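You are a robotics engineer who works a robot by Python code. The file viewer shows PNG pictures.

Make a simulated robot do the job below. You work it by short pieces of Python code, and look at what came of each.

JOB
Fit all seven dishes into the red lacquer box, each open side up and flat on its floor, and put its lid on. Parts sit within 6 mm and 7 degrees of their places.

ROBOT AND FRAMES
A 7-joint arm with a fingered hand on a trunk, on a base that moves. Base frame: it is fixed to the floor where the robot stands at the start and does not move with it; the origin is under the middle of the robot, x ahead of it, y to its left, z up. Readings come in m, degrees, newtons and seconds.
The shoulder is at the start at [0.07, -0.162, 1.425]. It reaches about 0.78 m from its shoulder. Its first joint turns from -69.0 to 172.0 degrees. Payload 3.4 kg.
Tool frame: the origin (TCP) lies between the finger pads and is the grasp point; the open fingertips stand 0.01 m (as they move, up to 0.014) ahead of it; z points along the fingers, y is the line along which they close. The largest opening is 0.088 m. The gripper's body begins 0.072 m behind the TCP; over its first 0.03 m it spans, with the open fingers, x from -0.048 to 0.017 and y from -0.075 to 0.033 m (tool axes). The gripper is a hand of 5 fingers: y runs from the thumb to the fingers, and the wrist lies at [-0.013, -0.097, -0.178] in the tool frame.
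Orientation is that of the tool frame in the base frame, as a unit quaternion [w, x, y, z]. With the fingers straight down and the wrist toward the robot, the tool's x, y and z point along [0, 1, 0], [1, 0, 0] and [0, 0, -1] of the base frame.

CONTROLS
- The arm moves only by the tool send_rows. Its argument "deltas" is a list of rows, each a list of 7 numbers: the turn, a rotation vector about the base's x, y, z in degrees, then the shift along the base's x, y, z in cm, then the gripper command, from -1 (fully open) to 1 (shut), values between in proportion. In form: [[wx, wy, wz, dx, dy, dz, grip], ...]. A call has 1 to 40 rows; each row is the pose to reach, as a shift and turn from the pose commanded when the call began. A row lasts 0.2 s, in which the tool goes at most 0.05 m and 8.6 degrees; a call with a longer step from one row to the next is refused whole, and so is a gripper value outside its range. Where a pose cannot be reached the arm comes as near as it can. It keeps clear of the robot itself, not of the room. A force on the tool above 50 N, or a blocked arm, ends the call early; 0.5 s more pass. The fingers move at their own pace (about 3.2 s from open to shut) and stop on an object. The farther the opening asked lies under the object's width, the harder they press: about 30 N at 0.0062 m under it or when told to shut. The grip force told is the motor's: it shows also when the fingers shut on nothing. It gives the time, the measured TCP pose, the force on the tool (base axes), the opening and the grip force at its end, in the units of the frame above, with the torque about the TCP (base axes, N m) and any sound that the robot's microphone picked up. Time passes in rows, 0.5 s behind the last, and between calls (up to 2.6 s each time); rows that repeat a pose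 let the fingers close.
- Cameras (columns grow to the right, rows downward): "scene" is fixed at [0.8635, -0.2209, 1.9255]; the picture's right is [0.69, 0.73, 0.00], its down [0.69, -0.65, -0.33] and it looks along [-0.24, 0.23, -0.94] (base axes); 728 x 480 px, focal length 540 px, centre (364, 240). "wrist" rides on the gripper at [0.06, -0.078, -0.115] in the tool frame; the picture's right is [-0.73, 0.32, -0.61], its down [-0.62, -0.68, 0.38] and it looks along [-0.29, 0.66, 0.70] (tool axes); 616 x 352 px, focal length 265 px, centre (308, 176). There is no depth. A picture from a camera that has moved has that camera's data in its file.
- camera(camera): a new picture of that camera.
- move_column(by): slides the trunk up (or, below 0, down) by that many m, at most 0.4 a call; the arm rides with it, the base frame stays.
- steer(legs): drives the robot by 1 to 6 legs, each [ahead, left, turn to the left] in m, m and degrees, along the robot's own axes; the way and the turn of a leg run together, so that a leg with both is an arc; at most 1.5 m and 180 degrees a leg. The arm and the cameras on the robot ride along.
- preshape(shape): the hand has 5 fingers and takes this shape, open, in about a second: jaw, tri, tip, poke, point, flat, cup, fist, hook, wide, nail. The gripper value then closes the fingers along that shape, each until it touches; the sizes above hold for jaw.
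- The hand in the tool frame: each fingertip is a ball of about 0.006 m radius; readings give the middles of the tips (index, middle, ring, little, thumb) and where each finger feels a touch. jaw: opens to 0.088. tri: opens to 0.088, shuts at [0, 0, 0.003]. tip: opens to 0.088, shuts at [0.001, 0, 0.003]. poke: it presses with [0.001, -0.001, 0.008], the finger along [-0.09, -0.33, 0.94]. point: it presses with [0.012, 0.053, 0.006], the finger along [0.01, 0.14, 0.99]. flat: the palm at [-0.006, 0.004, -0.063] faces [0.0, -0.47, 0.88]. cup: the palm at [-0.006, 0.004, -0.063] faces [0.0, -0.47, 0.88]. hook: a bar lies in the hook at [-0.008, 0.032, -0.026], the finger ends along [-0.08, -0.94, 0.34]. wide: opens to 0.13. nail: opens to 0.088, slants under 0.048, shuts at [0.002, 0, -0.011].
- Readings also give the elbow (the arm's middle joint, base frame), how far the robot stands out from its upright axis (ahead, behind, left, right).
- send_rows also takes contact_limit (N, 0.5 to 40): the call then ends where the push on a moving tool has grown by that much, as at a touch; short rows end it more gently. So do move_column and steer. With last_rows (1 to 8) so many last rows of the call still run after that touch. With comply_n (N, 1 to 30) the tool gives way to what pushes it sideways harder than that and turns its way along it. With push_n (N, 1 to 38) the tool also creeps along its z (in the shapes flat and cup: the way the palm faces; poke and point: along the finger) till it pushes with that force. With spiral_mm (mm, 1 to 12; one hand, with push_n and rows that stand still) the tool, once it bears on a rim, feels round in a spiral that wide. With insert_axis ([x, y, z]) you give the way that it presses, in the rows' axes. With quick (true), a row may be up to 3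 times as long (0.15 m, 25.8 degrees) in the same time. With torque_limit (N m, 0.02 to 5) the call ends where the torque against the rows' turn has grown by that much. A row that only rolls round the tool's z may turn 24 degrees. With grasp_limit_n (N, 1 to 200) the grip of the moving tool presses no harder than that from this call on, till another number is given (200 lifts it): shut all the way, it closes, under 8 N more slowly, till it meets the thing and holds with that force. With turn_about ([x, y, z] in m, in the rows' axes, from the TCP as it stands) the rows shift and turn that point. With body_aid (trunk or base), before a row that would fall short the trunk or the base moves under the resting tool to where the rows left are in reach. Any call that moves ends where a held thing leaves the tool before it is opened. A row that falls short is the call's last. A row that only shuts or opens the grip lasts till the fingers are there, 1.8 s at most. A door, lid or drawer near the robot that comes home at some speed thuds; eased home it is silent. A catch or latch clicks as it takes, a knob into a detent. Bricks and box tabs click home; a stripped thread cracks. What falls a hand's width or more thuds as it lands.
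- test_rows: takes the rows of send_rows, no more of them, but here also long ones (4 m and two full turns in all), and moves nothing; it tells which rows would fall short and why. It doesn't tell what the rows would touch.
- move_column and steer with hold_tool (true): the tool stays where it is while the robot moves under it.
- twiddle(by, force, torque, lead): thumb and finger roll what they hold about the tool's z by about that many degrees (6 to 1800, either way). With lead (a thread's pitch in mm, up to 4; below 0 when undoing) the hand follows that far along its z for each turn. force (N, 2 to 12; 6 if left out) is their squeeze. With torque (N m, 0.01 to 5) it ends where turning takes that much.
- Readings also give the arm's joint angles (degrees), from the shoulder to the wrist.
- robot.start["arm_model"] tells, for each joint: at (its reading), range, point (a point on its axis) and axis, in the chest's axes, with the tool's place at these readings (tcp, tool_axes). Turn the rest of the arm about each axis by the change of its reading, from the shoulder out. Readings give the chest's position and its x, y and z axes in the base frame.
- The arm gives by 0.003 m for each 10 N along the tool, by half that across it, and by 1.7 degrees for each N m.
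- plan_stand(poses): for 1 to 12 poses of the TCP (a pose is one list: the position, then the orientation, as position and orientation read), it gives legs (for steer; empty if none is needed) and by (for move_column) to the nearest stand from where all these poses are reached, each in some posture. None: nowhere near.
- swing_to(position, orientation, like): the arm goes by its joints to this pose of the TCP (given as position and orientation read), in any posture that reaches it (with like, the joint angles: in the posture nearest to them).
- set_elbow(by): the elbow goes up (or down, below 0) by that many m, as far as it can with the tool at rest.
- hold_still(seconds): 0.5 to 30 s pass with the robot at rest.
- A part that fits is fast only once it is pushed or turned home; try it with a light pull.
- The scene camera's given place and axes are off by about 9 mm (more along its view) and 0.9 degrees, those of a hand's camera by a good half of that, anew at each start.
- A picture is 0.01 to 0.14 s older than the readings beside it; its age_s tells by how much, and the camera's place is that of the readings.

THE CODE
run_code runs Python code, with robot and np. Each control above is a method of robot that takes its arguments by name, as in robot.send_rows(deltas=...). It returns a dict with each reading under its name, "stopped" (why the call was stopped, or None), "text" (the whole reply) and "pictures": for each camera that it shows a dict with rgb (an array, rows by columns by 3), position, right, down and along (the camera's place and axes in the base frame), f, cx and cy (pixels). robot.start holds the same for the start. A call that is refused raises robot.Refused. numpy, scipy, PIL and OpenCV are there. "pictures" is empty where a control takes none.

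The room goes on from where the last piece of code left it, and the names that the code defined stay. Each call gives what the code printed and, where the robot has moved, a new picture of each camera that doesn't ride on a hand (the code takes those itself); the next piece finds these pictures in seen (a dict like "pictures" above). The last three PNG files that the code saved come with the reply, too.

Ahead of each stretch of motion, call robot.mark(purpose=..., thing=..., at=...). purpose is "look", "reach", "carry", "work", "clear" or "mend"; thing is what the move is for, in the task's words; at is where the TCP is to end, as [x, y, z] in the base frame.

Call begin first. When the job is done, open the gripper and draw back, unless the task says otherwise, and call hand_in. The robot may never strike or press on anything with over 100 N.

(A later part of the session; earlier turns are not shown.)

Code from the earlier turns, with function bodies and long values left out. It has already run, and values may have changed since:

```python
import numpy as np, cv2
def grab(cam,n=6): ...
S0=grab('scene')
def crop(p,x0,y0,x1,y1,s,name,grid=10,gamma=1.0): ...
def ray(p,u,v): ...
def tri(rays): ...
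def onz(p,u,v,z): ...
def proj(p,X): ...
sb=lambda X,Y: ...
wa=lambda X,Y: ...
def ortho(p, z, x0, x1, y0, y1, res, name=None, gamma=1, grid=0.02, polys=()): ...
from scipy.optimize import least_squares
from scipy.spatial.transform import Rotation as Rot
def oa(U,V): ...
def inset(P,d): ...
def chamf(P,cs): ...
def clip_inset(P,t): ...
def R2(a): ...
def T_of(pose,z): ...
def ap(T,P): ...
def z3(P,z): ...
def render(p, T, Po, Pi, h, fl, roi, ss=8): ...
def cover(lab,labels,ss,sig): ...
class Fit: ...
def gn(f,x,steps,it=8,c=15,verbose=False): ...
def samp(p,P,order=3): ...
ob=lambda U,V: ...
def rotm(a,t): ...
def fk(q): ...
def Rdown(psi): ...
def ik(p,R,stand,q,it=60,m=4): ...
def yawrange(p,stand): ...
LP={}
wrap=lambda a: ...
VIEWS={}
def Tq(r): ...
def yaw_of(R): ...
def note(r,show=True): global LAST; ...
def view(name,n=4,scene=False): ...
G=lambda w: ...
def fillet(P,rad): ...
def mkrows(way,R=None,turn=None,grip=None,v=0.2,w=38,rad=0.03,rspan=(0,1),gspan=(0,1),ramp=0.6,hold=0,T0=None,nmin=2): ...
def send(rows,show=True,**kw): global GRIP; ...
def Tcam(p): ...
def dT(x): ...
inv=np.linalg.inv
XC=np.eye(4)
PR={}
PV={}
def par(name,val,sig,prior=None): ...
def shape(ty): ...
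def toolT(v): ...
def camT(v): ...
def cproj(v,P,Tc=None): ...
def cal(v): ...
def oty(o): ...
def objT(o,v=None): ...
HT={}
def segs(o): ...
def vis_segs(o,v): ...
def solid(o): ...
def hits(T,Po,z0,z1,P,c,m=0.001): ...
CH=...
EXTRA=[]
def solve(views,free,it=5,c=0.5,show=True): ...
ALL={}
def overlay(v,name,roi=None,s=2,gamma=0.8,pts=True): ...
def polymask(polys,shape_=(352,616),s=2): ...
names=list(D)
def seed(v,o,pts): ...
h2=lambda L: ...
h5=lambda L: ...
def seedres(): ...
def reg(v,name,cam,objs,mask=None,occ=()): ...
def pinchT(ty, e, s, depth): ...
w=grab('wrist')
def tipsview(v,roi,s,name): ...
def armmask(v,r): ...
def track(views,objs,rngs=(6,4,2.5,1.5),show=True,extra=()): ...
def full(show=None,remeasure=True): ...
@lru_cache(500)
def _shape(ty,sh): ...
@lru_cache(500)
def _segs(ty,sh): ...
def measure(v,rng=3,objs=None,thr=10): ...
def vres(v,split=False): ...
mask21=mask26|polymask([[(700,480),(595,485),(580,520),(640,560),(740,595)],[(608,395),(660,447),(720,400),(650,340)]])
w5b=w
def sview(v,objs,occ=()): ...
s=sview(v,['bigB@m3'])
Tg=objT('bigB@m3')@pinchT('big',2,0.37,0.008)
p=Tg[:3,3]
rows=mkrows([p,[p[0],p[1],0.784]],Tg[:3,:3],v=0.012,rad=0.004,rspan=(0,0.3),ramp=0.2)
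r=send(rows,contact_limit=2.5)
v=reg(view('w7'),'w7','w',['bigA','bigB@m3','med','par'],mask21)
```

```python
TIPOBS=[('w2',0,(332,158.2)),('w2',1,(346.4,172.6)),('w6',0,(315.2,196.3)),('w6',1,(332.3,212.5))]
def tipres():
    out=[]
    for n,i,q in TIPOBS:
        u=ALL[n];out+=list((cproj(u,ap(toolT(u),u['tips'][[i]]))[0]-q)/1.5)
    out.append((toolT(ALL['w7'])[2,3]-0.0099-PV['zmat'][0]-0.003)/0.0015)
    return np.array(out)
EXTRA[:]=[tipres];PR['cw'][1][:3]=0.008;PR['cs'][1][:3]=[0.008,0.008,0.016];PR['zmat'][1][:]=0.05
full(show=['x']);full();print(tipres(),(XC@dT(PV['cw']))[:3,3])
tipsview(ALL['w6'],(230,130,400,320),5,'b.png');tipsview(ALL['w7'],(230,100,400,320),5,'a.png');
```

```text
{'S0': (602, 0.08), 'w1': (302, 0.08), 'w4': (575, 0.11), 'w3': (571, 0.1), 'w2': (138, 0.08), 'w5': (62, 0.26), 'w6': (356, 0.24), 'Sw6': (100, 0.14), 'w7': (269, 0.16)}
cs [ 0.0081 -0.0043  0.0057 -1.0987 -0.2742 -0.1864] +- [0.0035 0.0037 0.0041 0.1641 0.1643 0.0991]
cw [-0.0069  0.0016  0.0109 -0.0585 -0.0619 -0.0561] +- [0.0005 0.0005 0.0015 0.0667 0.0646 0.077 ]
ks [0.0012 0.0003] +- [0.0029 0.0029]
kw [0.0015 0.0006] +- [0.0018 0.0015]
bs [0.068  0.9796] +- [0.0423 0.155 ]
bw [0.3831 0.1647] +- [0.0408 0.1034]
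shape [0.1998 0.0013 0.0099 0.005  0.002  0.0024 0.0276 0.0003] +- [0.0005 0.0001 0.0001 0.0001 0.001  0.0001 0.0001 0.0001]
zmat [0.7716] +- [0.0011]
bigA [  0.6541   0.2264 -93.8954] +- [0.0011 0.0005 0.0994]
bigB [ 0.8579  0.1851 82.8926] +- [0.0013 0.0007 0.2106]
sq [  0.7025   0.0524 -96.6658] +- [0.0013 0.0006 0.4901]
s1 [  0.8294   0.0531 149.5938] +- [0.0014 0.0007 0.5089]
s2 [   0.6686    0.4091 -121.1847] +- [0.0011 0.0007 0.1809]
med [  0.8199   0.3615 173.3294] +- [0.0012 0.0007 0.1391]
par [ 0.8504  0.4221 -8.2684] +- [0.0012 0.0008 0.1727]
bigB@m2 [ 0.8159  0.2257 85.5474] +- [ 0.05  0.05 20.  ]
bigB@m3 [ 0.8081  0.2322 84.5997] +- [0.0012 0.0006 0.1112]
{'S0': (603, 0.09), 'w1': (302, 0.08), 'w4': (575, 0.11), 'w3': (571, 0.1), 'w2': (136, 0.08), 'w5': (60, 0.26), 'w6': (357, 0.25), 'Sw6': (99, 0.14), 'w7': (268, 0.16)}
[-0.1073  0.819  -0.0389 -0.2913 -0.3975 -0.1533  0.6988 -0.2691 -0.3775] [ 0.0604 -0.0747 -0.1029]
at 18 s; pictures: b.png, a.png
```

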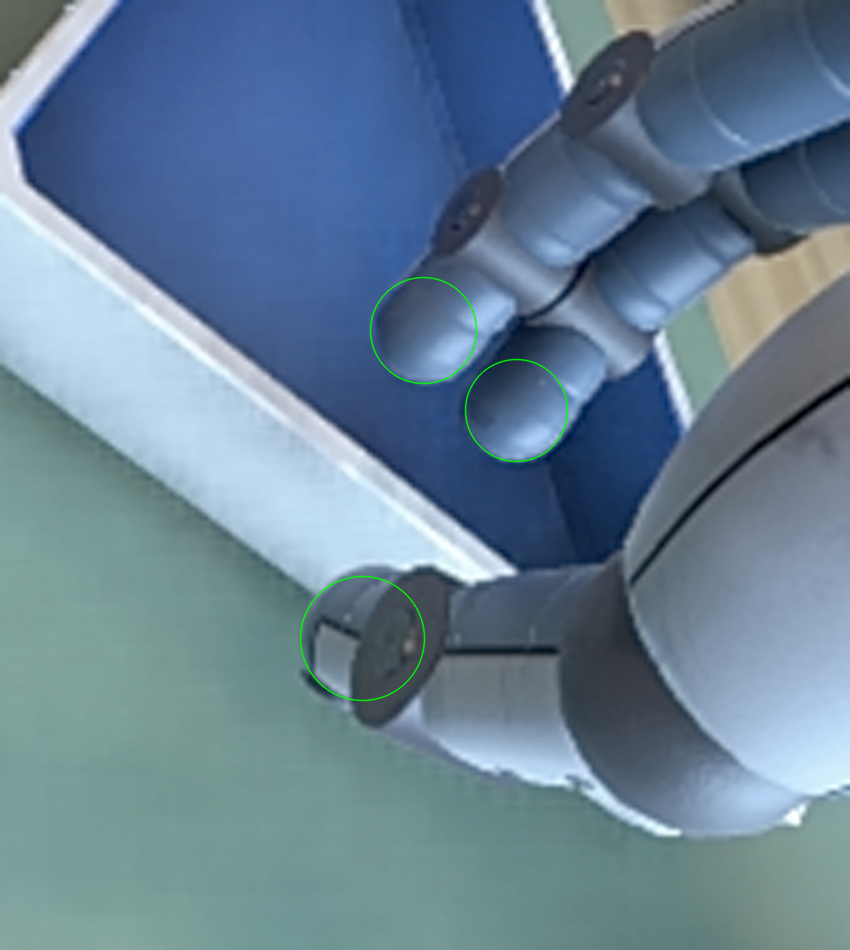

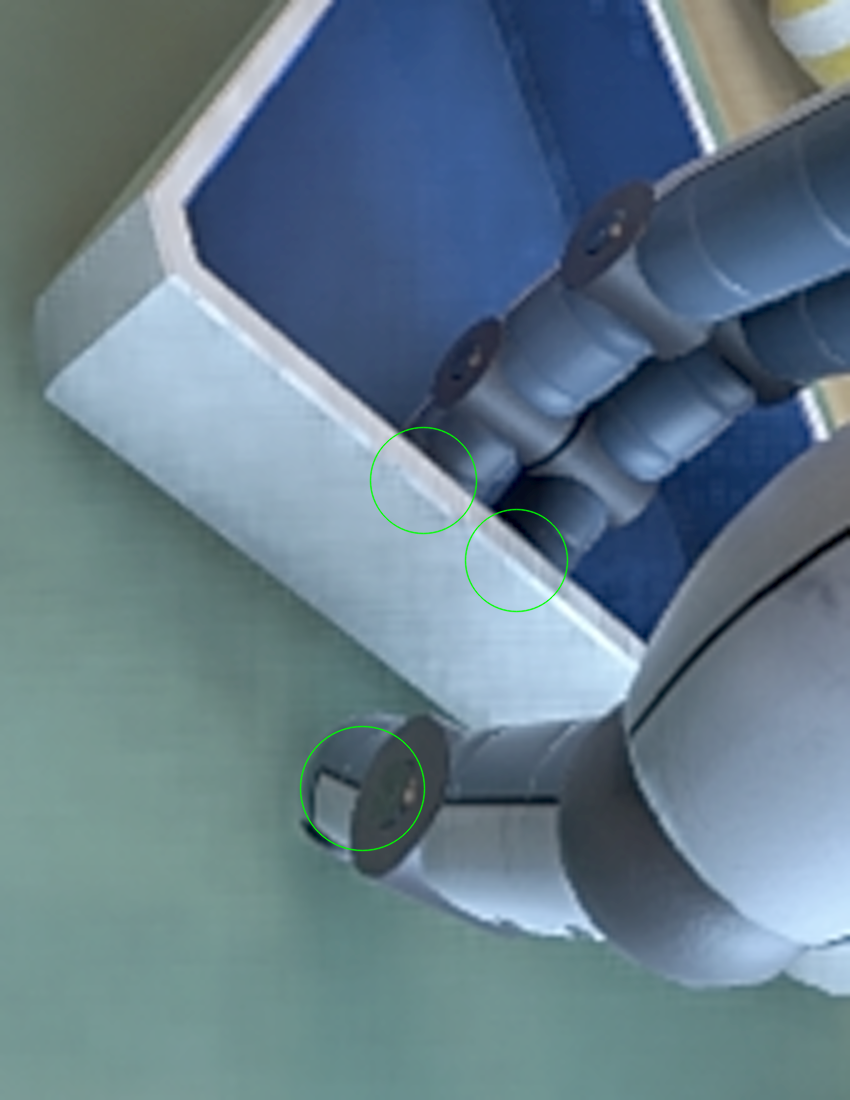

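```python
Tg=objT('bigB@m3')@pinchT('big',2,0.37,0.012);print(Tg[:3,3],yaw_of(Tg))
rows=mkrows([Tg[:3,3]],Tg[:3,:3],grip=1.0,v=0.02,nmin=4,hold=2)
r=send(rows);print(r['fingertips'])
mask0=mask21|polymask([[(600,400),(590,500),(720,500),(760,400),(700,330),(640,350)]])
v=reg(view('w8'),'w8','w',['bigA','bigB@h1','med'],mask0)
def inhand(o,T): HT[o]=T;par(o,np.zeros(6),[0.01]*3+[10]*3)
inhand('bigB@h1',inv(toolT(v))@objT('bigB@m3'))
track([v],['bigB@h1']);overlay(v,'a.png')
def rep(o,v):
    T=objT(o,v);P,Po,Pi,h=shape(oty(o))
    print(o,'pos',T[:3,3],'yaw %.2f'%np.degrees(np.arctan2(T[1,0],T[0,0])),'tilt(dir of up) deg',np.degrees(T[:2,2]).round(2),'bottom z',ap(T,z3(Po[::2],-h))[:,2]);return T
rep('bigB@h1',v);
```

```text
[0.7769 0.2001 0.7872] 39.59966069058435
t 19.4 pos [0.7761 0.2013 0.7874] yaw 39.59 z [ 0.002  0.004 -1.   ] F [-0.2, 1.0, -1.2] M [0.09, -0.06, 0.04] w 0.0081 gf 29.9 stop None
   q [-14.7, 54.5, -16.9, 93.2, 17.6, -34.6, 51.0] chest z 1.284 {'mean force': [-0.46, -0.07, -0.23], 'touch': [[0.0046, 0.0046, 0.0015], [-0.0072, 0.005, 0.0021], None, None, [0.0006, 0.0012, -0.0015]], "joints allow a turn about the tool's z of": [60.0, -20.0]}
[[0.0042, 0.0077, 0.0019], [-0.007, 0.0082, 0.001], [-0.0211, -0.0048, -0.0542], [-0.0306, -0.0062, -0.0595], [0.0007, -0.0019, -0.0012]]
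bigB@h1 [ 0.0022 -0.0028  0.0019  1.5393 -0.084  -2.2797] +- [0.0001 0.0002 0.0001 0.1654 0.1009 0.1232]
n_w8 [-0.0005 -0.0006  0.0007  0.0026 -0.0059  0.0388] +- [0.0001 0.0002 0.0003 0.0807 0.0912 0.0347]
{'w8': (272, 0.42)}
bigB@h1 pos [0.811  0.2334 0.8003] yaw 82.28 tilt(dir of up) deg [ 1.52 -0.25] bottom z [0.772  0.772  0.7744]
at 19 s; pictures: scene, a.png
```

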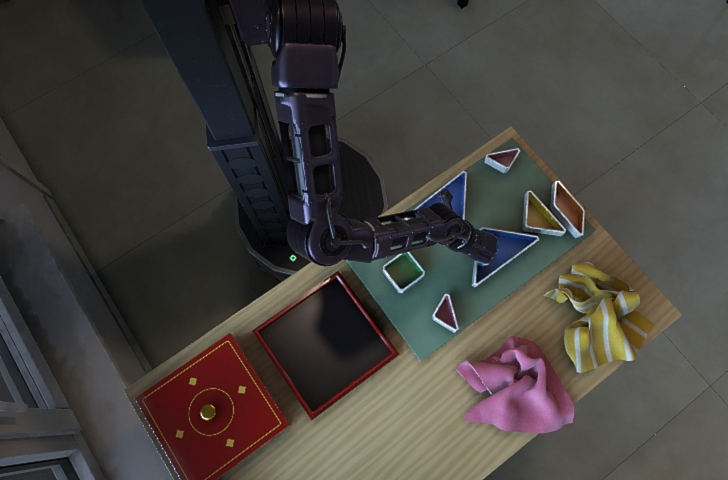

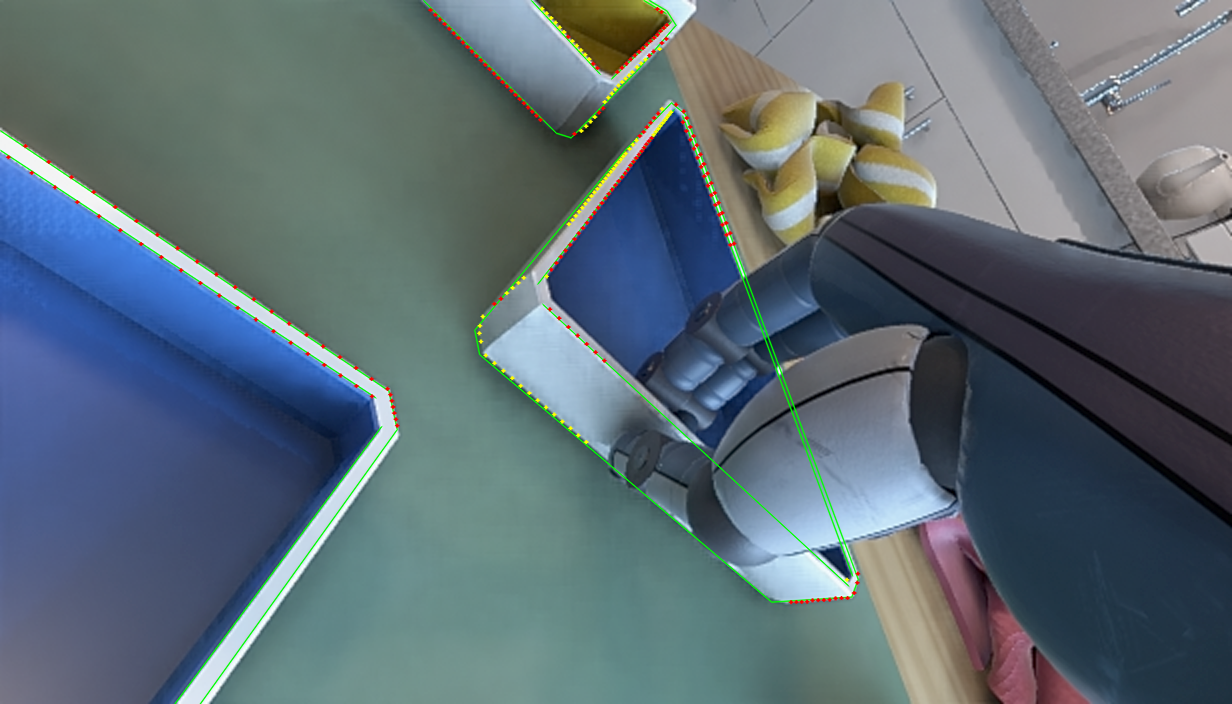

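```python
robot.mark(purpose='carry',thing='large blue triangular dish',at=[0.66,-0.2,0.79])
def pitch(R,a): return R@Rot.from_euler('x',-a,degrees=True).as_matrix()
T=Tq(LAST);R=pitch(Rdown(39.6),8);print(R[:,1])
rows=mkrows([T[:3,3]+[0,0,0.04]],R,v=0.05,rspan=(0,0.5))
r=send(rows);print(r['fingertips'])
v=reg(view('w9',scene=True),'w9','w',['bigA','bigB@h2','med'],mask0)
inhand('bigB@h2',HT['bigB@h1']@dT(PV['bigB@h1']));HT['bigB@h2']=dT([0,0,0,8,0,0])@HT['bigB@h2']
overlay(v,'a.png')
```

```text
[0.763  0.6312 0.1392]
t 21.3 pos [0.7758 0.2003 0.8278] yaw 39.62 z [ 0.109  0.081 -0.991] F [0.3, 0.9, -2.4] M [-0.07, 0.05, 0.02] w 0.0071 gf 30.3 stop None
   q [-24.5, 54.4, -7.0, 102.6, 7.3, -34.5, 57.6] chest z 1.2845 {'touch': [[0.0057, 0.0069, 0.0013], [-0.0079, 0.0048, -0.0001], None, None, [0.0003, 0.0021, 0.001]], "joints allow a turn about the tool's z of": [100.0, -30.0]}
[[0.0059, 0.01, 0.0033], [-0.0073, 0.0079, 0.0015], [-0.0211, -0.0043, -0.0553], [-0.0319, -0.0054, -0.0594], [0.0008, 0.0006, -0.0011]]
at 21 s; pictures: scene, a.png
```

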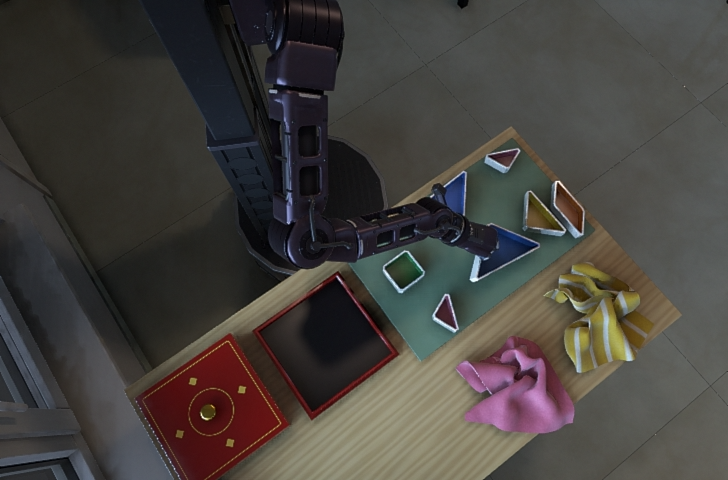

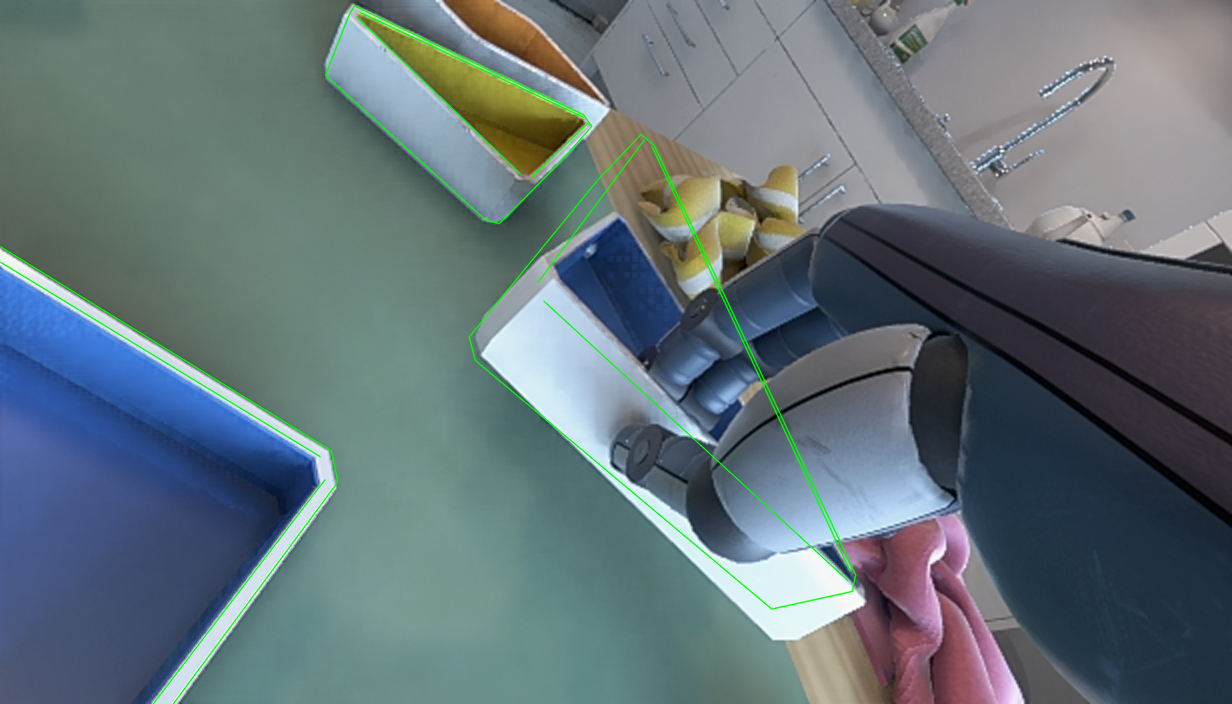

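```python
def seedfit(v,o,L,s=2):
    P,Po,Pi,h=shape(oty(o))
    X=np.array([[*Po[i],-h*b] for i,b,_ in L]);q=np.array([a[2] for a in L])/s
    def f(x):
        PV[o][:]=x;return np.r_[(cproj(v,ap(objT(o,v),X))-q).ravel(),(x-PR[o][0])/PR[o][1]*0.3]
    s_=least_squares(f,PV[o].copy(),x_scale=PR[o][1]);f(s_.x);print(s_.fun.round(1))
seedfit(v,'bigB@h2',[(5,1,(480,357)),(0,1,(773,640)),(0,0,(865,598)),(5,0,(553,266)),(3,0,(614,211))])
s=sview(v,['bigB@h2'])
def toolT(v):
    if v['cam']=='s': v=ALL.get(v['name'][1:]) or VIEWS[v['name'][1:]]
    return Tcam(v)@inv(XC)@dT(PV.get('n_'+v['name'],np.zeros(6)))
track([v,s],['bigB@h2'],(4,2.5,1.5));overlay(v,'a.png');overlay(s,'b.png',(440,200,560,300),8);rep('bigB@h2',v)
print(Rot.from_matrix((HT['bigB@h2']@dT(PV['bigB@h2']))[:3,:3]@HT['bigB@h1'][:3,:3].T).as_rotvec(degrees=True))
print(ap(inv(HT['bigB@h2']@dT(PV['bigB@h2'])),v['tips'][[0,1,4]]))
```

```text
[-0.3 -5.4  3.2  0.8 -1.9  0.1 -0.3  4.5 -0.9 -0.5 -0.  -0.2 -0.3  0.3
  0.4 -0.2]
bigB@h2 [-0.0015 -0.0054 -0.0107 11.0603 11.8375 -8.1173] +- [0.0001 0.0001 0.0001 0.0983 0.0689 0.1037]
n_w9 [-0.0002  0.0006  0.0003 -0.092  -0.0803  0.0755] +- [0.0001 0.0001 0.0003 0.0745 0.0814 0.03  ]
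{'w9': (381, 0.18), 'Sw9': (100, 0.39)}
bigB@h2 pos [0.8158 0.2309 0.8282] yaw 75.69 tilt(dir of up) deg [14.52  9.56] bottom z [0.8175 0.7756 0.8132]
[25.2712  0.0508 10.3361]
[[-0.0261  0.027  -0.0149]
 [-0.0358  0.0178 -0.0136]
 [-0.0375  0.0288 -0.0147]]
at 21 s; pictures: a.png, b.png
```

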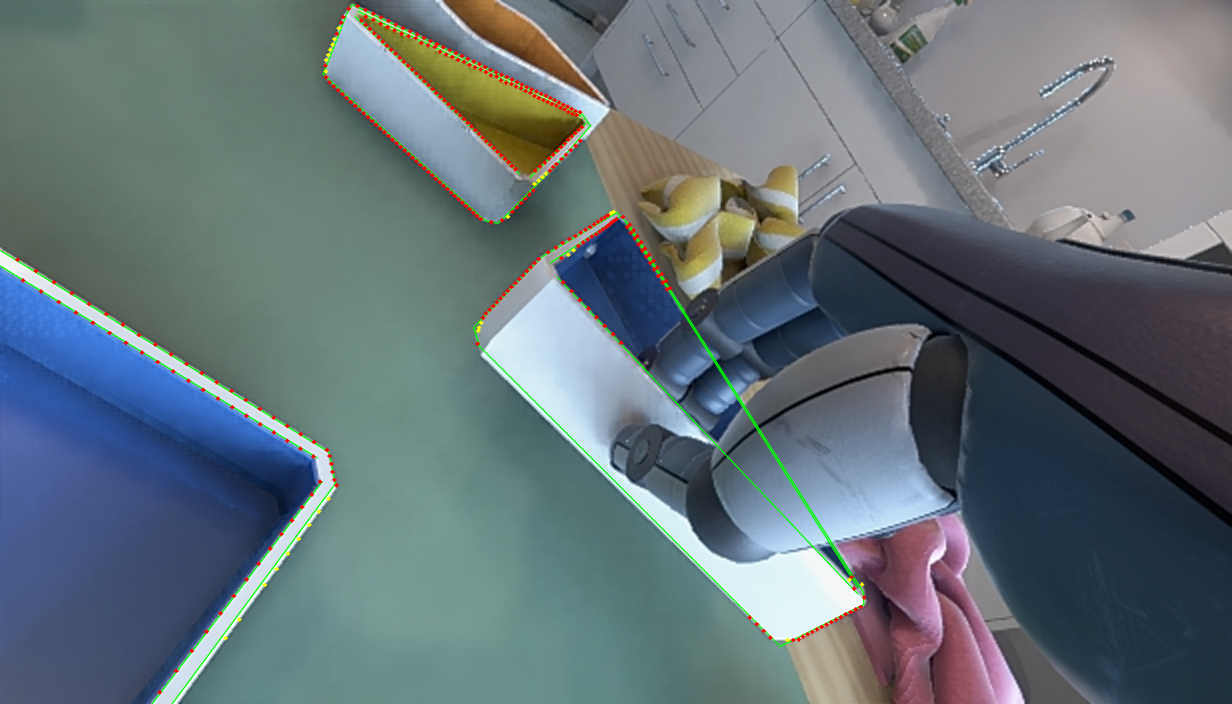

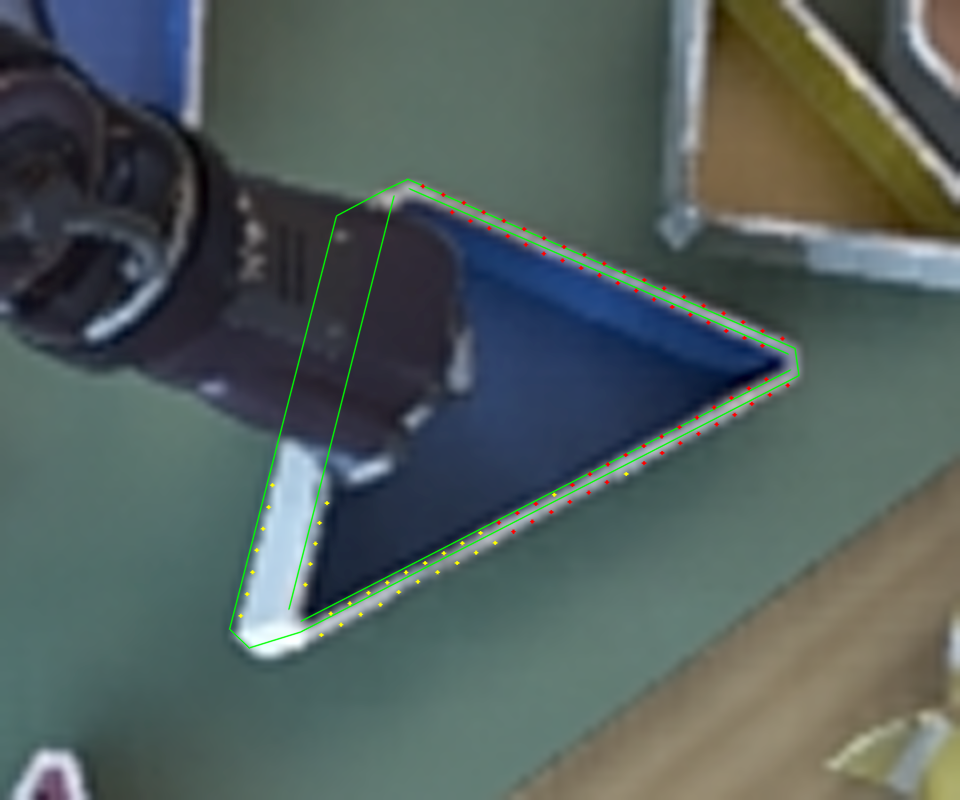

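```python
track([v,s],['bigB@h2'],(7,5,4,2.5,1.5));rep('bigB@h2',v);overlay(v,'a.png')
print(Rot.from_matrix((HT['bigB@h2']@dT(PV['bigB@h2']))[:3,:3]@HT['bigB@h1'][:3,:3].T).as_rotvec(degrees=True))
def feas(p,R,stand,n=8):
    rs=np.random.RandomState(0);best=None
    for i in range(n):
        q0=np.array(LAST['joint angles'])+(rs.randn(7)*[25,20,40,15,60,20,60] if i else 0)
        for m in(15,4):
            q,e,el=ik(p,R,stand,q0,it=70,m=m)
            if e<1e-3 and el[2]>0.95 and q[5]<30: 
                if m==15:return 'good',q.round()
                best=('marg',q.round())
    return best
tests={'bigA':((0.69,0.195),131),'bigA pl':((0.73,-0.14),-52),'bigB pl':((0.665,-0.2),-52),'s2':((0.655,0.417),-31),'s2 thumb':((0.68,0.425),14),'s2 104':((0.665,0.39),104),'sC pl':((0.65,-0.165),-7),'par':((0.805,0.42),36),'par pl':((0.63,-0.14),-52),
's1':((0.808,0.053),14),'sW pl':((0.74,-0.11),38),'sq':((0.67,0.055),-7),'sq83':((0.70,0.02),83),'sq pl':((0.69,-0.1),-52),'med':((0.795,0.345),38),'med pl':((0.65,-0.07),-97)}
for k,(p,a) in tests.items():
    print(k,[feas([*p,0.79],pitch(Rdown(a),22),(0.2464,0.1183,55.1,z),4) for z in(1.284,1.36)])
```

```text
bigB@h2 [-0.0015 -0.0054 -0.0107 11.0554 11.8393 -8.1156] +- [0.0001 0.0001 0.0001 0.0988 0.0697 0.1033]
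n_w9 [-0.0002  0.0006  0.0003 -0.0916 -0.0806  0.0756] +- [0.0001 0.0001 0.0003 0.0745 0.0814 0.0299]
{'w9': (381, 0.18), 'Sw9': (100, 0.39)}
bigB@h2 pos [0.8158 0.2309 0.8282] yaw 75.69 tilt(dir of up) deg [14.52  9.57] bottom z [0.8175 0.7756 0.8132]
[25.2692  0.0462 10.334 ]
bigA [('good', array([  11.,   59.,  -52.,   57.,  148.,  -66., -131.])), None]
bigA pl [('good', array([-35.,  10.,  37.,  94., -35., -63.,  96.])), ('good', array([-25.,   9.,  38.,  71., -48., -51., 107.]))]
bigB pl [('good', array([-45.,   3.,  42.,  96., -35., -53., 100.])), ('good', array([-34.,   4.,  43.,  73., -51., -42., 112.]))]
s2 [None, None]
s2 thumb [('good', array([  6.,   2., -18.,  78., -54., -60.,  79.])), ('good', array([ 12.,  -3., -13.,  51., -72., -47., 100.]))]
s2 104 [('good', array([ 36.,  51., -84.,  72.,   8.,  20.,  44.])), ('good', array([  15.,   18.,   -3.,   41.,   95.,  -52., -109.]))]
sC pl [('good', array([-51.,  -4.,  50.,  90., -18.,   2.,  59.])), ('good', array([-32.,  -4.,  66.,  66., -47.,  20.,  69.]))]
par [('good', array([ 14.,  20., -16.,  66., -25., -29.,  58.])), ('good', array([ 29.,  -2.,  50.,  29., -73.,   9.,  39.]))]
par pl [('good', array([-46.,  -2.,  33., 105., -43., -62., 103.])), ('good', array([-35.,  -3.,  36.,  83., -55., -51., 113.]))]
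s1 [('good', array([-35.,  26.,  22.,  90., -27., -19.,  73.])), ('good', array([-20.,  15.,  31.,  66., -40.,   0.,  67.]))]
sW pl [('good', array([-31.,  14.,  71.,  63., 102., -59., -96.])), None]
sq [('good', array([-42.,   2.,  16., 109., -53., -43.,  88.])), ('good', array([-32.,  -5.,  24.,  88., -74., -28., 102.]))]
sq83 [('good', array([ -38.,   30.,   36.,   67.,  120.,  -66., -113.])), ('marg', array([ -17.,   30.,   38.,   31.,  110.,  -77., -132.]))]
sq pl [('good', array([-34.,   1.,  35., 101., -42., -66.,  95.])), ('good', array([-27.,   3.,  34.,  79., -51., -57., 108.]))]
med [('good', array([  0.,  27., -12.,  80., -20., -27.,  56.])), ('good', array([  7.,  13.,   4.,  53., -39.,  -5.,  56.]))]
med pl [('good', array([  46.,   -8.,  124.,   93., -110.,  -34.,   93.])), ('marg', array([  4.,  -6.,  66.,  70., -68., -77., 111.]))]
at 21 s; pictures: a.png
```

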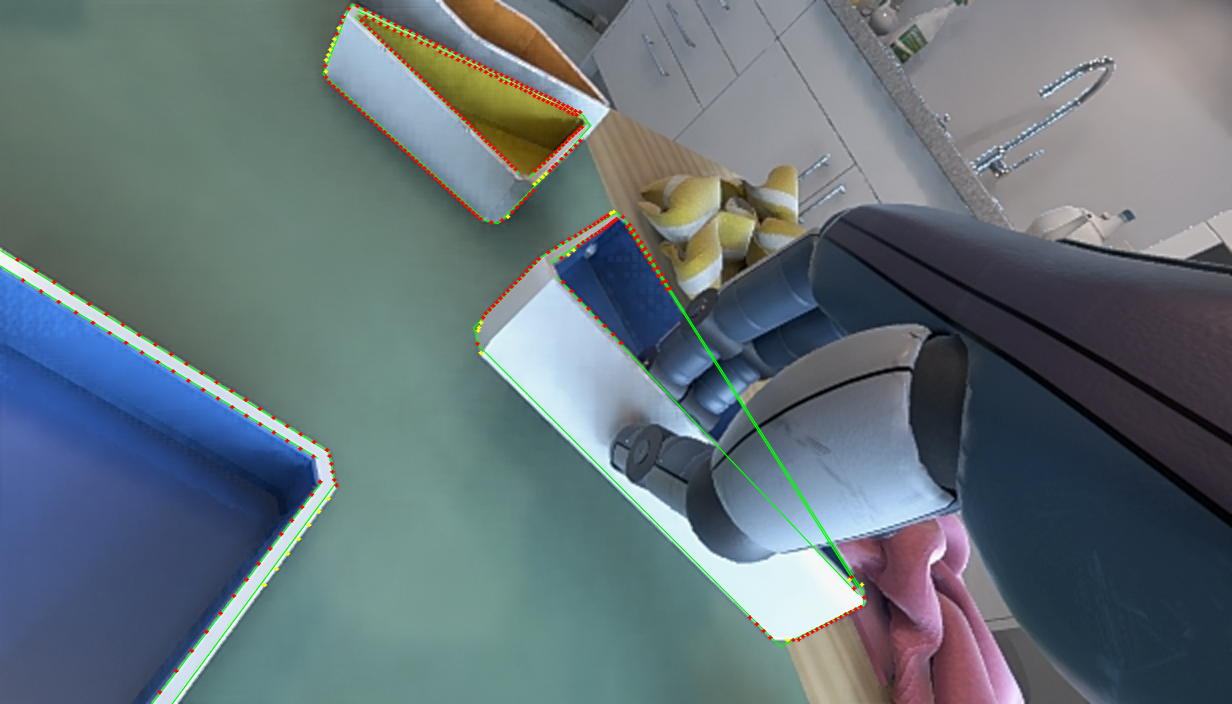

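```python
overlay(v,'a.png',(225,95,445,330),5)
for m,r in zip(v['M'],vres(v,True)):print(m[0],m[1],len(r),r.mean().round(2),r.std().round(2))
c=cal(S0)
ortho(c,0.79,0.55,0.85,-0.56,0.0,0.0004,'b.png',gamma=0.7);
```

```text
bigA ('i', 1) 14 0.05 0.16
bigA ('i', 2) 20 0.1 0.06
bigA ('o', 3) 8 -1.29 0.27
bigA ('o', 4) 4 0.44 0.11
bigA ('o', 5) 21 -0.03 0.12
bigB@h2 ('i', 0) 12 -0.07 0.22
bigB@h2 ('i', 1) 15 -0.21 0.38
bigB@h2 ('i', 2) 10 -0.21 0.43
bigB@h2 ('o', 0) 1 0.05 0.0
bigB@h2 ('vu', 0) 16 -0.04 0.47
bigB@h2 ('o', 1) 12 -0.15 0.3
bigB@h2 ('o', 2) 1 -0.17 0.0
bigB@h2 ('o', 3) 15 -0.36 0.25
bigB@h2 ('b', 4) 2 0.93 1.13
bigB@h2 ('vd', 4) 18 0.13 0.64
bigB@h2 ('b', 5) 5 -0.34 0.52
med ('i', 0) 40 -0.06 0.27
med ('i', 1) 40 -0.18 0.12
med ('i', 2) 14 0.08 0.14
med ('vu', 0) 5 -0.2 0.39
med ('o', 1) 40 0.01 0.14
med ('o', 2) 1 -0.13 0.0
med ('b', 3) 40 -0.5 0.13
med ('vd', 3) 11 -0.5 0.55
med ('b', 4) 1 0.17 0.0
med ('b', 5) 15 0.11 0.71
at 21 s; pictures: a.png, b.png
```

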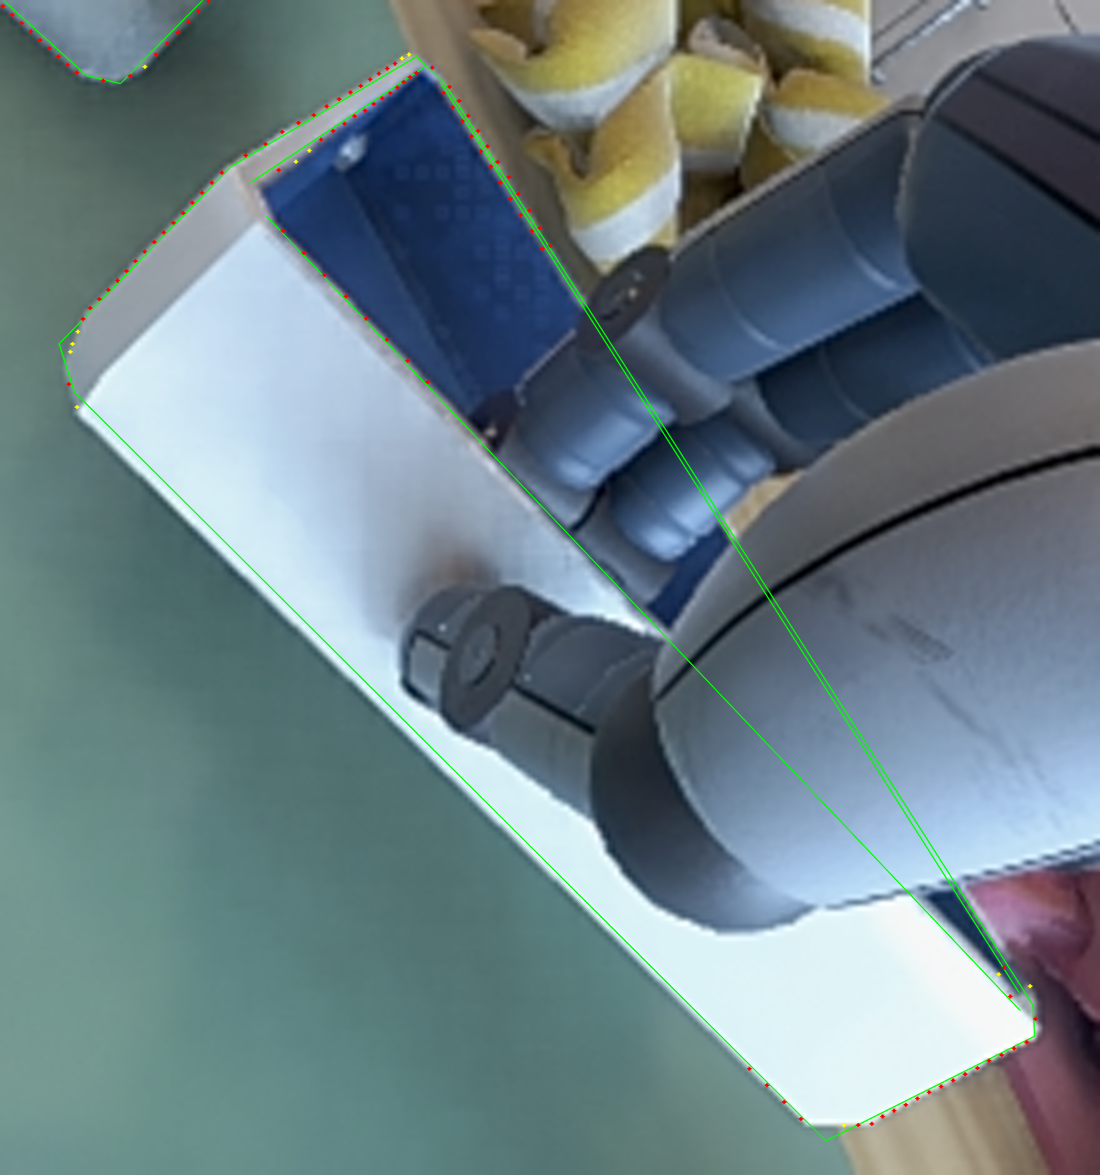

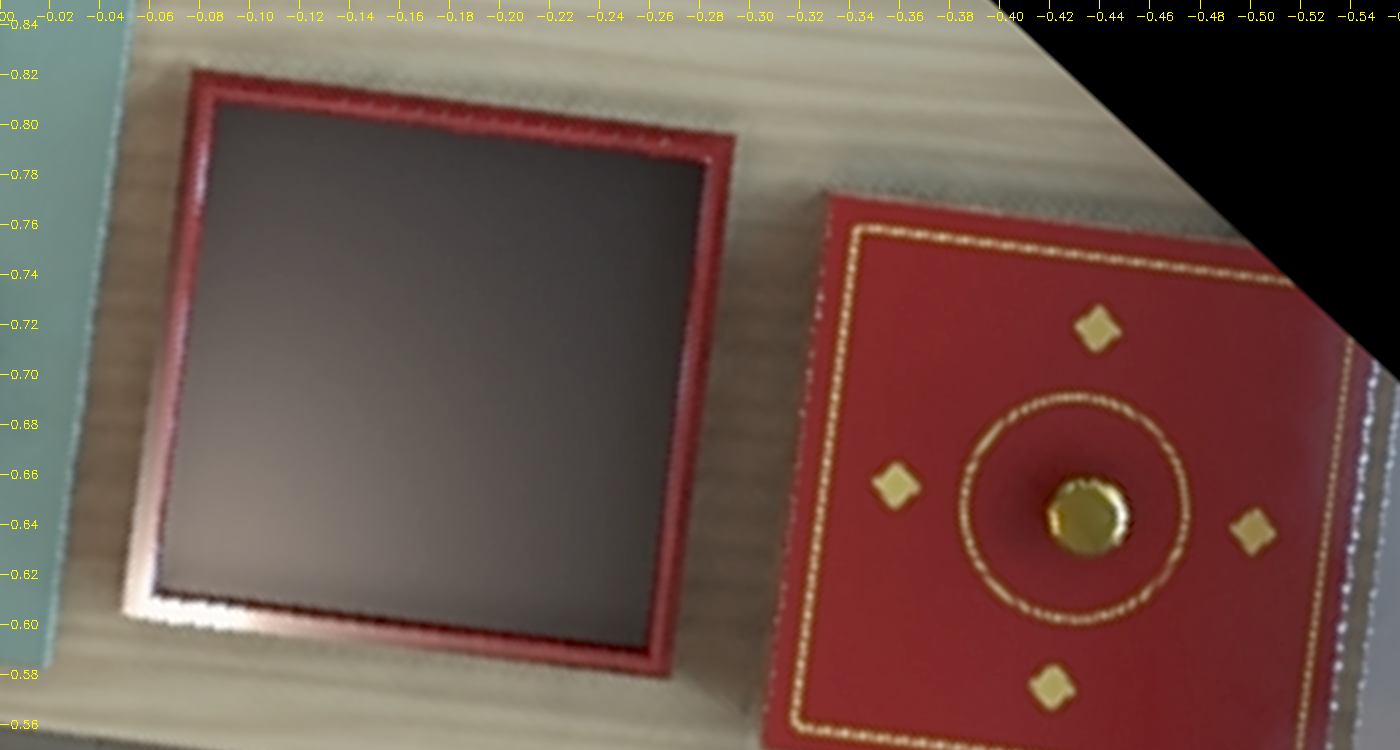

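```python
ob=lambda U,V:np.array([0.85-V*0.0004,-U*0.0004])
Cb=np.array([ob(193,70),ob(736,136),ob(670,679),ob(123,614)]);e=Cb[0]-Cb[3]+Cb[1]-Cb[2]
par('box',[*(Cb.mean(0)-[0.001,0]),np.degrees(np.arctan2(e[1],e[0]))],[0.02,0.02,5]);print(PV['box'])
par('zfloor',[0.775],0.005)
def place(k,off=(0,0),dz=0,box='box',L=0.2):
    b=PV[box];q=R2(270)@LP[k][:2]*L/4+off
    return T_of([*(b[:2]+R2(b[2])@q),LP[k][2]+270+b[2]],PV['zfloor'][0]+PV['shape'][6]+dz)
def held(o): return HT[o]@dT(PV[o])
Tt=place('bigF',(0,0.02),0.045)@inv(held('bigB@h2'));print(Tt,yaw_of(Tt))
def mkrows2(way,R,tspan=(0,0.3),**kw):
    # as mkrows, but the tilt part of the turn has its own span
    rows=mkrows(way,R,**kw);T0=Tq(LAST)
    dy=wrap(yaw_of(R)-yaw_of(T0[:3,:3]))
    if kw.get('turn') is not None: dy+=360*np.round((kw['turn']-dy)/360)
    rest=Rot.from_matrix(Rot.from_euler('z',-dy,degrees=True).as_matrix()@R@T0[:3,:3].T).as_rotvec()
    ry=mkrows(way,Rot.from_euler('z',dy,degrees=True).as_matrix()@T0[:3,:3],**kw);n=len(ry)
    for k,row in enumerate(ry):
        u=np.clip(((k+1)/n-tspan[0])/(tspan[1]-tspan[0]),0,1)
        row=list(row);row[:3]=map(float,(Rot.from_rotvec(row[:3],degrees=True)*Rot.from_rotvec(rest*u)).as_rotvec(degrees=True));ry[k]=row
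    return ry
p0=Tq(LAST)[:3,3];p=Tt[:3,3]
robot.mark(purpose='carry',thing='large blue triangular dish',at=(place('bigF')@inv(held('bigB@h2')))[:3,3].tolist())
rows=mkrows2([[p0[0],p0[1]-0.005,0.865],[p[0]+0.015,p[1]+0.04,0.86],p],Tt[:3,:3],tspan=(0,0.3),v=0.16,w=32,rspan=(0.05,1))
t=robot.test_rows(deltas=rows);print(len(rows),t['text'])
if t['text'].startswith('every'):
    r=send(rows);print(r['fingertips'],r['elbow'])
    v=reg(view('w10',scene=True),'w10','w',['bigB@h3'],mask0);inhand('bigB@h3',held('bigB@h2'));overlay(v,'a.png')
```

```text
[ 0.6991 -0.1722 -7.1315]
[[ 0.6714  0.6799  0.2949  0.6591]
 [ 0.7401 -0.5945 -0.3143 -0.1858]
 [-0.0383  0.4293 -0.9024  0.8317]
 [ 0.      0.      0.      1.    ]] -41.168210841919326
17 every row is in reach
fingertips at the last pose, as now bent (base frame): [[0.672, -0.187, 0.833], [0.661, -0.196, 0.833], [0.627, -0.181, 0.88], [0.618, -0.186, 0.883], [0.661, -0.184, 0.832]]
t 25.9 pos [ 0.6604 -0.1849  0.831 ] yaw -41.09 z [ 0.299 -0.308 -0.903] F [-0.8, 1.0, -2.0] M [0.05, 0.12, 0.01] w 0.0071 gf 30.5 stop None
   q [-51.5, 0.6, 40.5, 105.9, -38.9, -49.8, 96.2] chest z 1.2854 {'touch': [[0.0073, 0.0065, 0.0008], [-0.0074, 0.0053, 0.001], None, None, [-0.0003, 0.0024, 0.0008]], "joints allow a turn about the tool's z of": [0.0, -50.0]}
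[[0.0072, 0.0094, 0.0024], [-0.0064, 0.0085, 0.0015], [-0.0211, -0.0043, -0.0553], [-0.0319, -0.0054, -0.0594], [0.0, -0.0011, -0.0015]] [0.3057, -0.1166, 1.0737]
at 26 s; pictures: scene, a.png
```

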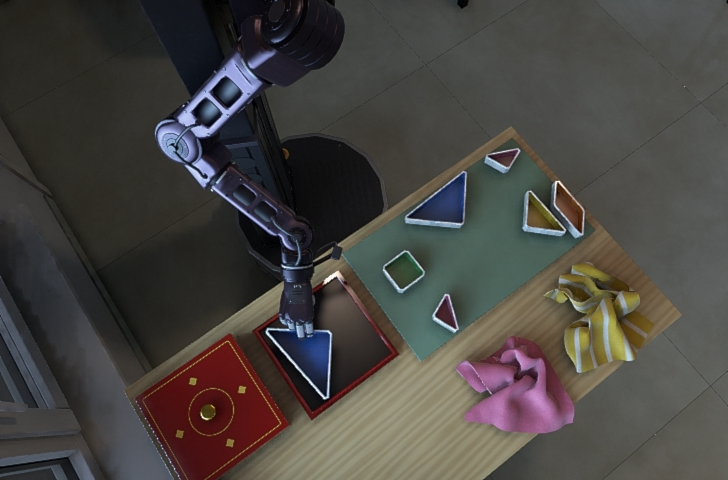

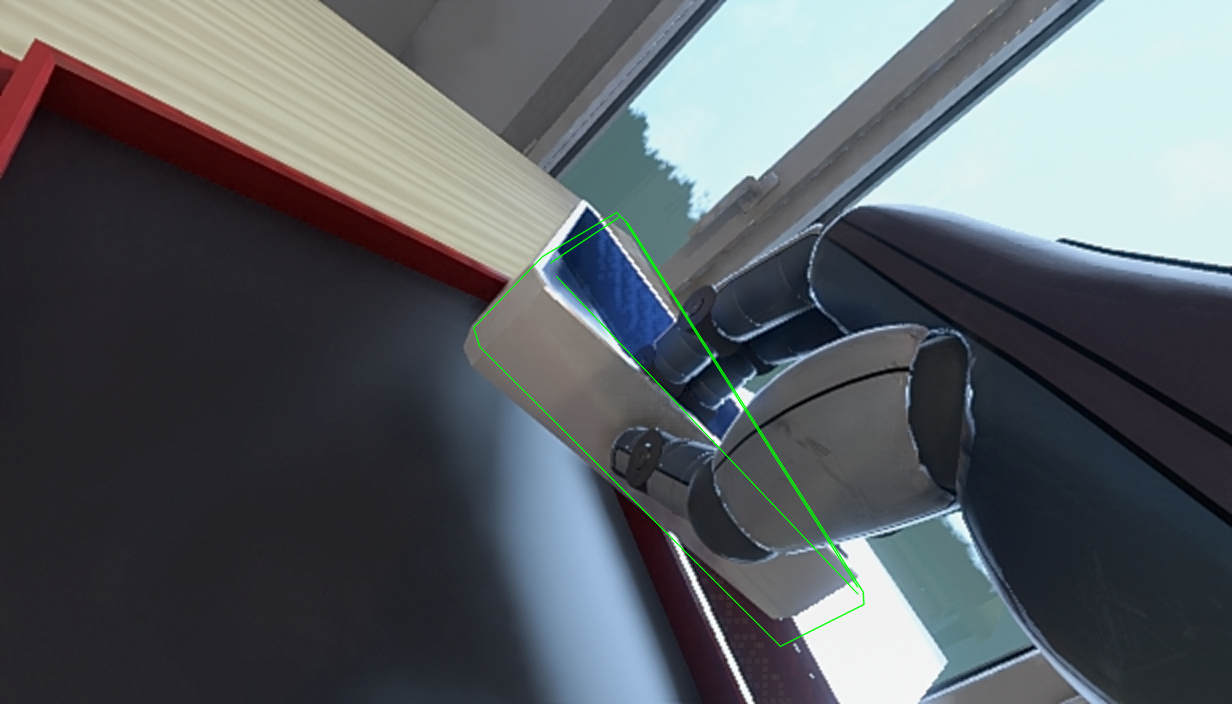

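```python
par('boxd',[0.101,0.109,0.79,0.769],[0.003,0.003,0.008,0.003])
SQ=np.array([[1,-1],[1,1],[-1,1],[-1,-1.]])
_objT,_segsD,_visD,_solidD=objT,segs,vis_segs,solid
def objT(o,v=None): return T_of(PV[o],0) if o.startswith('box') else _objT(o,v)
def segs(o):
    if not o.startswith('box'):return _segsD(o)
    a,b,zr,zt=PV['boxd'];zf=PV['zfloor'][0];S={}
    for i in range(4):
        e=SQ[[i,(i+1)%4]]
        S['ir',i]=z3(e[::-1]*a,zr);S['if',i]=z3(e[::-1]*a,zf);S['or',i]=z3(e*b,zr);S['ob',i]=z3(e*b,zt)
    return S
def vis_segs(o,v):
    if not o.startswith('box'):return _visD(o,v)
    a,b,zr,zt=PV['boxd'];c=ap(inv(objT(o)),camT(v)[None,:3,3])[0];out=[]
    for i in range(4):
        d=c[:2]@(SQ[i]+SQ[(i+1)%4])/2
        if d<a:
            out.append((('if',i),2,'r'))
            if v['cam']=='w' and (a-d)/(c[2]-zr)>0.2: out.append((('ir',i),2,'R'))
        else: out.append((('ir',i),2,'r'))
        out.append((('ob' if d>b else 'or',i),2,'r'))
    return out
def solid(o):
    if not o.startswith('box'):return _solidD(o)
    a,b,zr,zt=PV['boxd'];w=np.array([[a,-b],[b,-b],[b,b],[a,b]]);return [(w@R2(90*i).T,zt,zr) for i in range(4)]
CH['r']=lambda a:2*(a[...,0]-1.15*a[...,1])
v=ALL['w10'];v['objs']=['bigB@h3','box'];S0['objs']=names+['box']
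maskc=polymask([[(815,225),(850,205),(940,205),(1232,255),(1232,704),(1100,704),(1010,620),(960,512),(850,540),(745,563),(700,540),(685,505),(625,488),(610,455),(630,428),(715,448),(690,420),(635,365),(690,290)]])
v['mask']=maskc
for n in('w8','w9','Sw9'):ALL.pop(n,None)
s=sview(v,['bigB@h3','box'])
seedfit(v,'bigB@h3',[(5,1,(471,365)),(0,1,(772,619)),(0,0,(857,577)),(5,0,(545,288)),(3,0,(583,200))])
track([v,s,S0],['bigB@h3','box','boxd','zfloor'],(5,4,2.5,1.5));overlay(v,'a.png',(0,0,450,352),3);overlay(s,'b.png',(245,265,405,425),7);rep('bigB@h3',v);
```

```text
[ 0.1 -0.8  2.4  1.1 -2.3 -0.4 -0.1  0.6 -0.  -0.5  0.1  0.1 -0.1  0.
  0.1  0.2]
bigB@h3 [ 0.0036  0.0034 -0.0026  1.1214  1.9834  6.628 ] +- [0.0001 0.0001 0.0001 0.111  0.0851 0.1142]
box [ 0.6978 -0.173  -6.9898] +- [0.0002 0.0001 0.0924]
boxd [0.1007 0.1087 0.786  0.7672] +- [0.0002 0.0002 0.0007 0.0029]
zfloor [0.7696] +- [0.0007]
n_w10 [-0.0003  0.0005  0.0002 -0.0197 -0.0004  0.0301] +- [0.0003 0.0005 0.0005 0.0898 0.0856 0.079 ]
{'w10': (200, 0.17), 'Sw10': (381, 0.26), 'S0': (892, 0.12)}
bigB@h3 pos [ 0.6991 -0.2152  0.8451] yaw -0.18 tilt(dir of up) deg [ 1.83 -1.59] bottom z [0.8197 0.8139 0.8191]
at 26 s; pictures: a.png, b.png
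```

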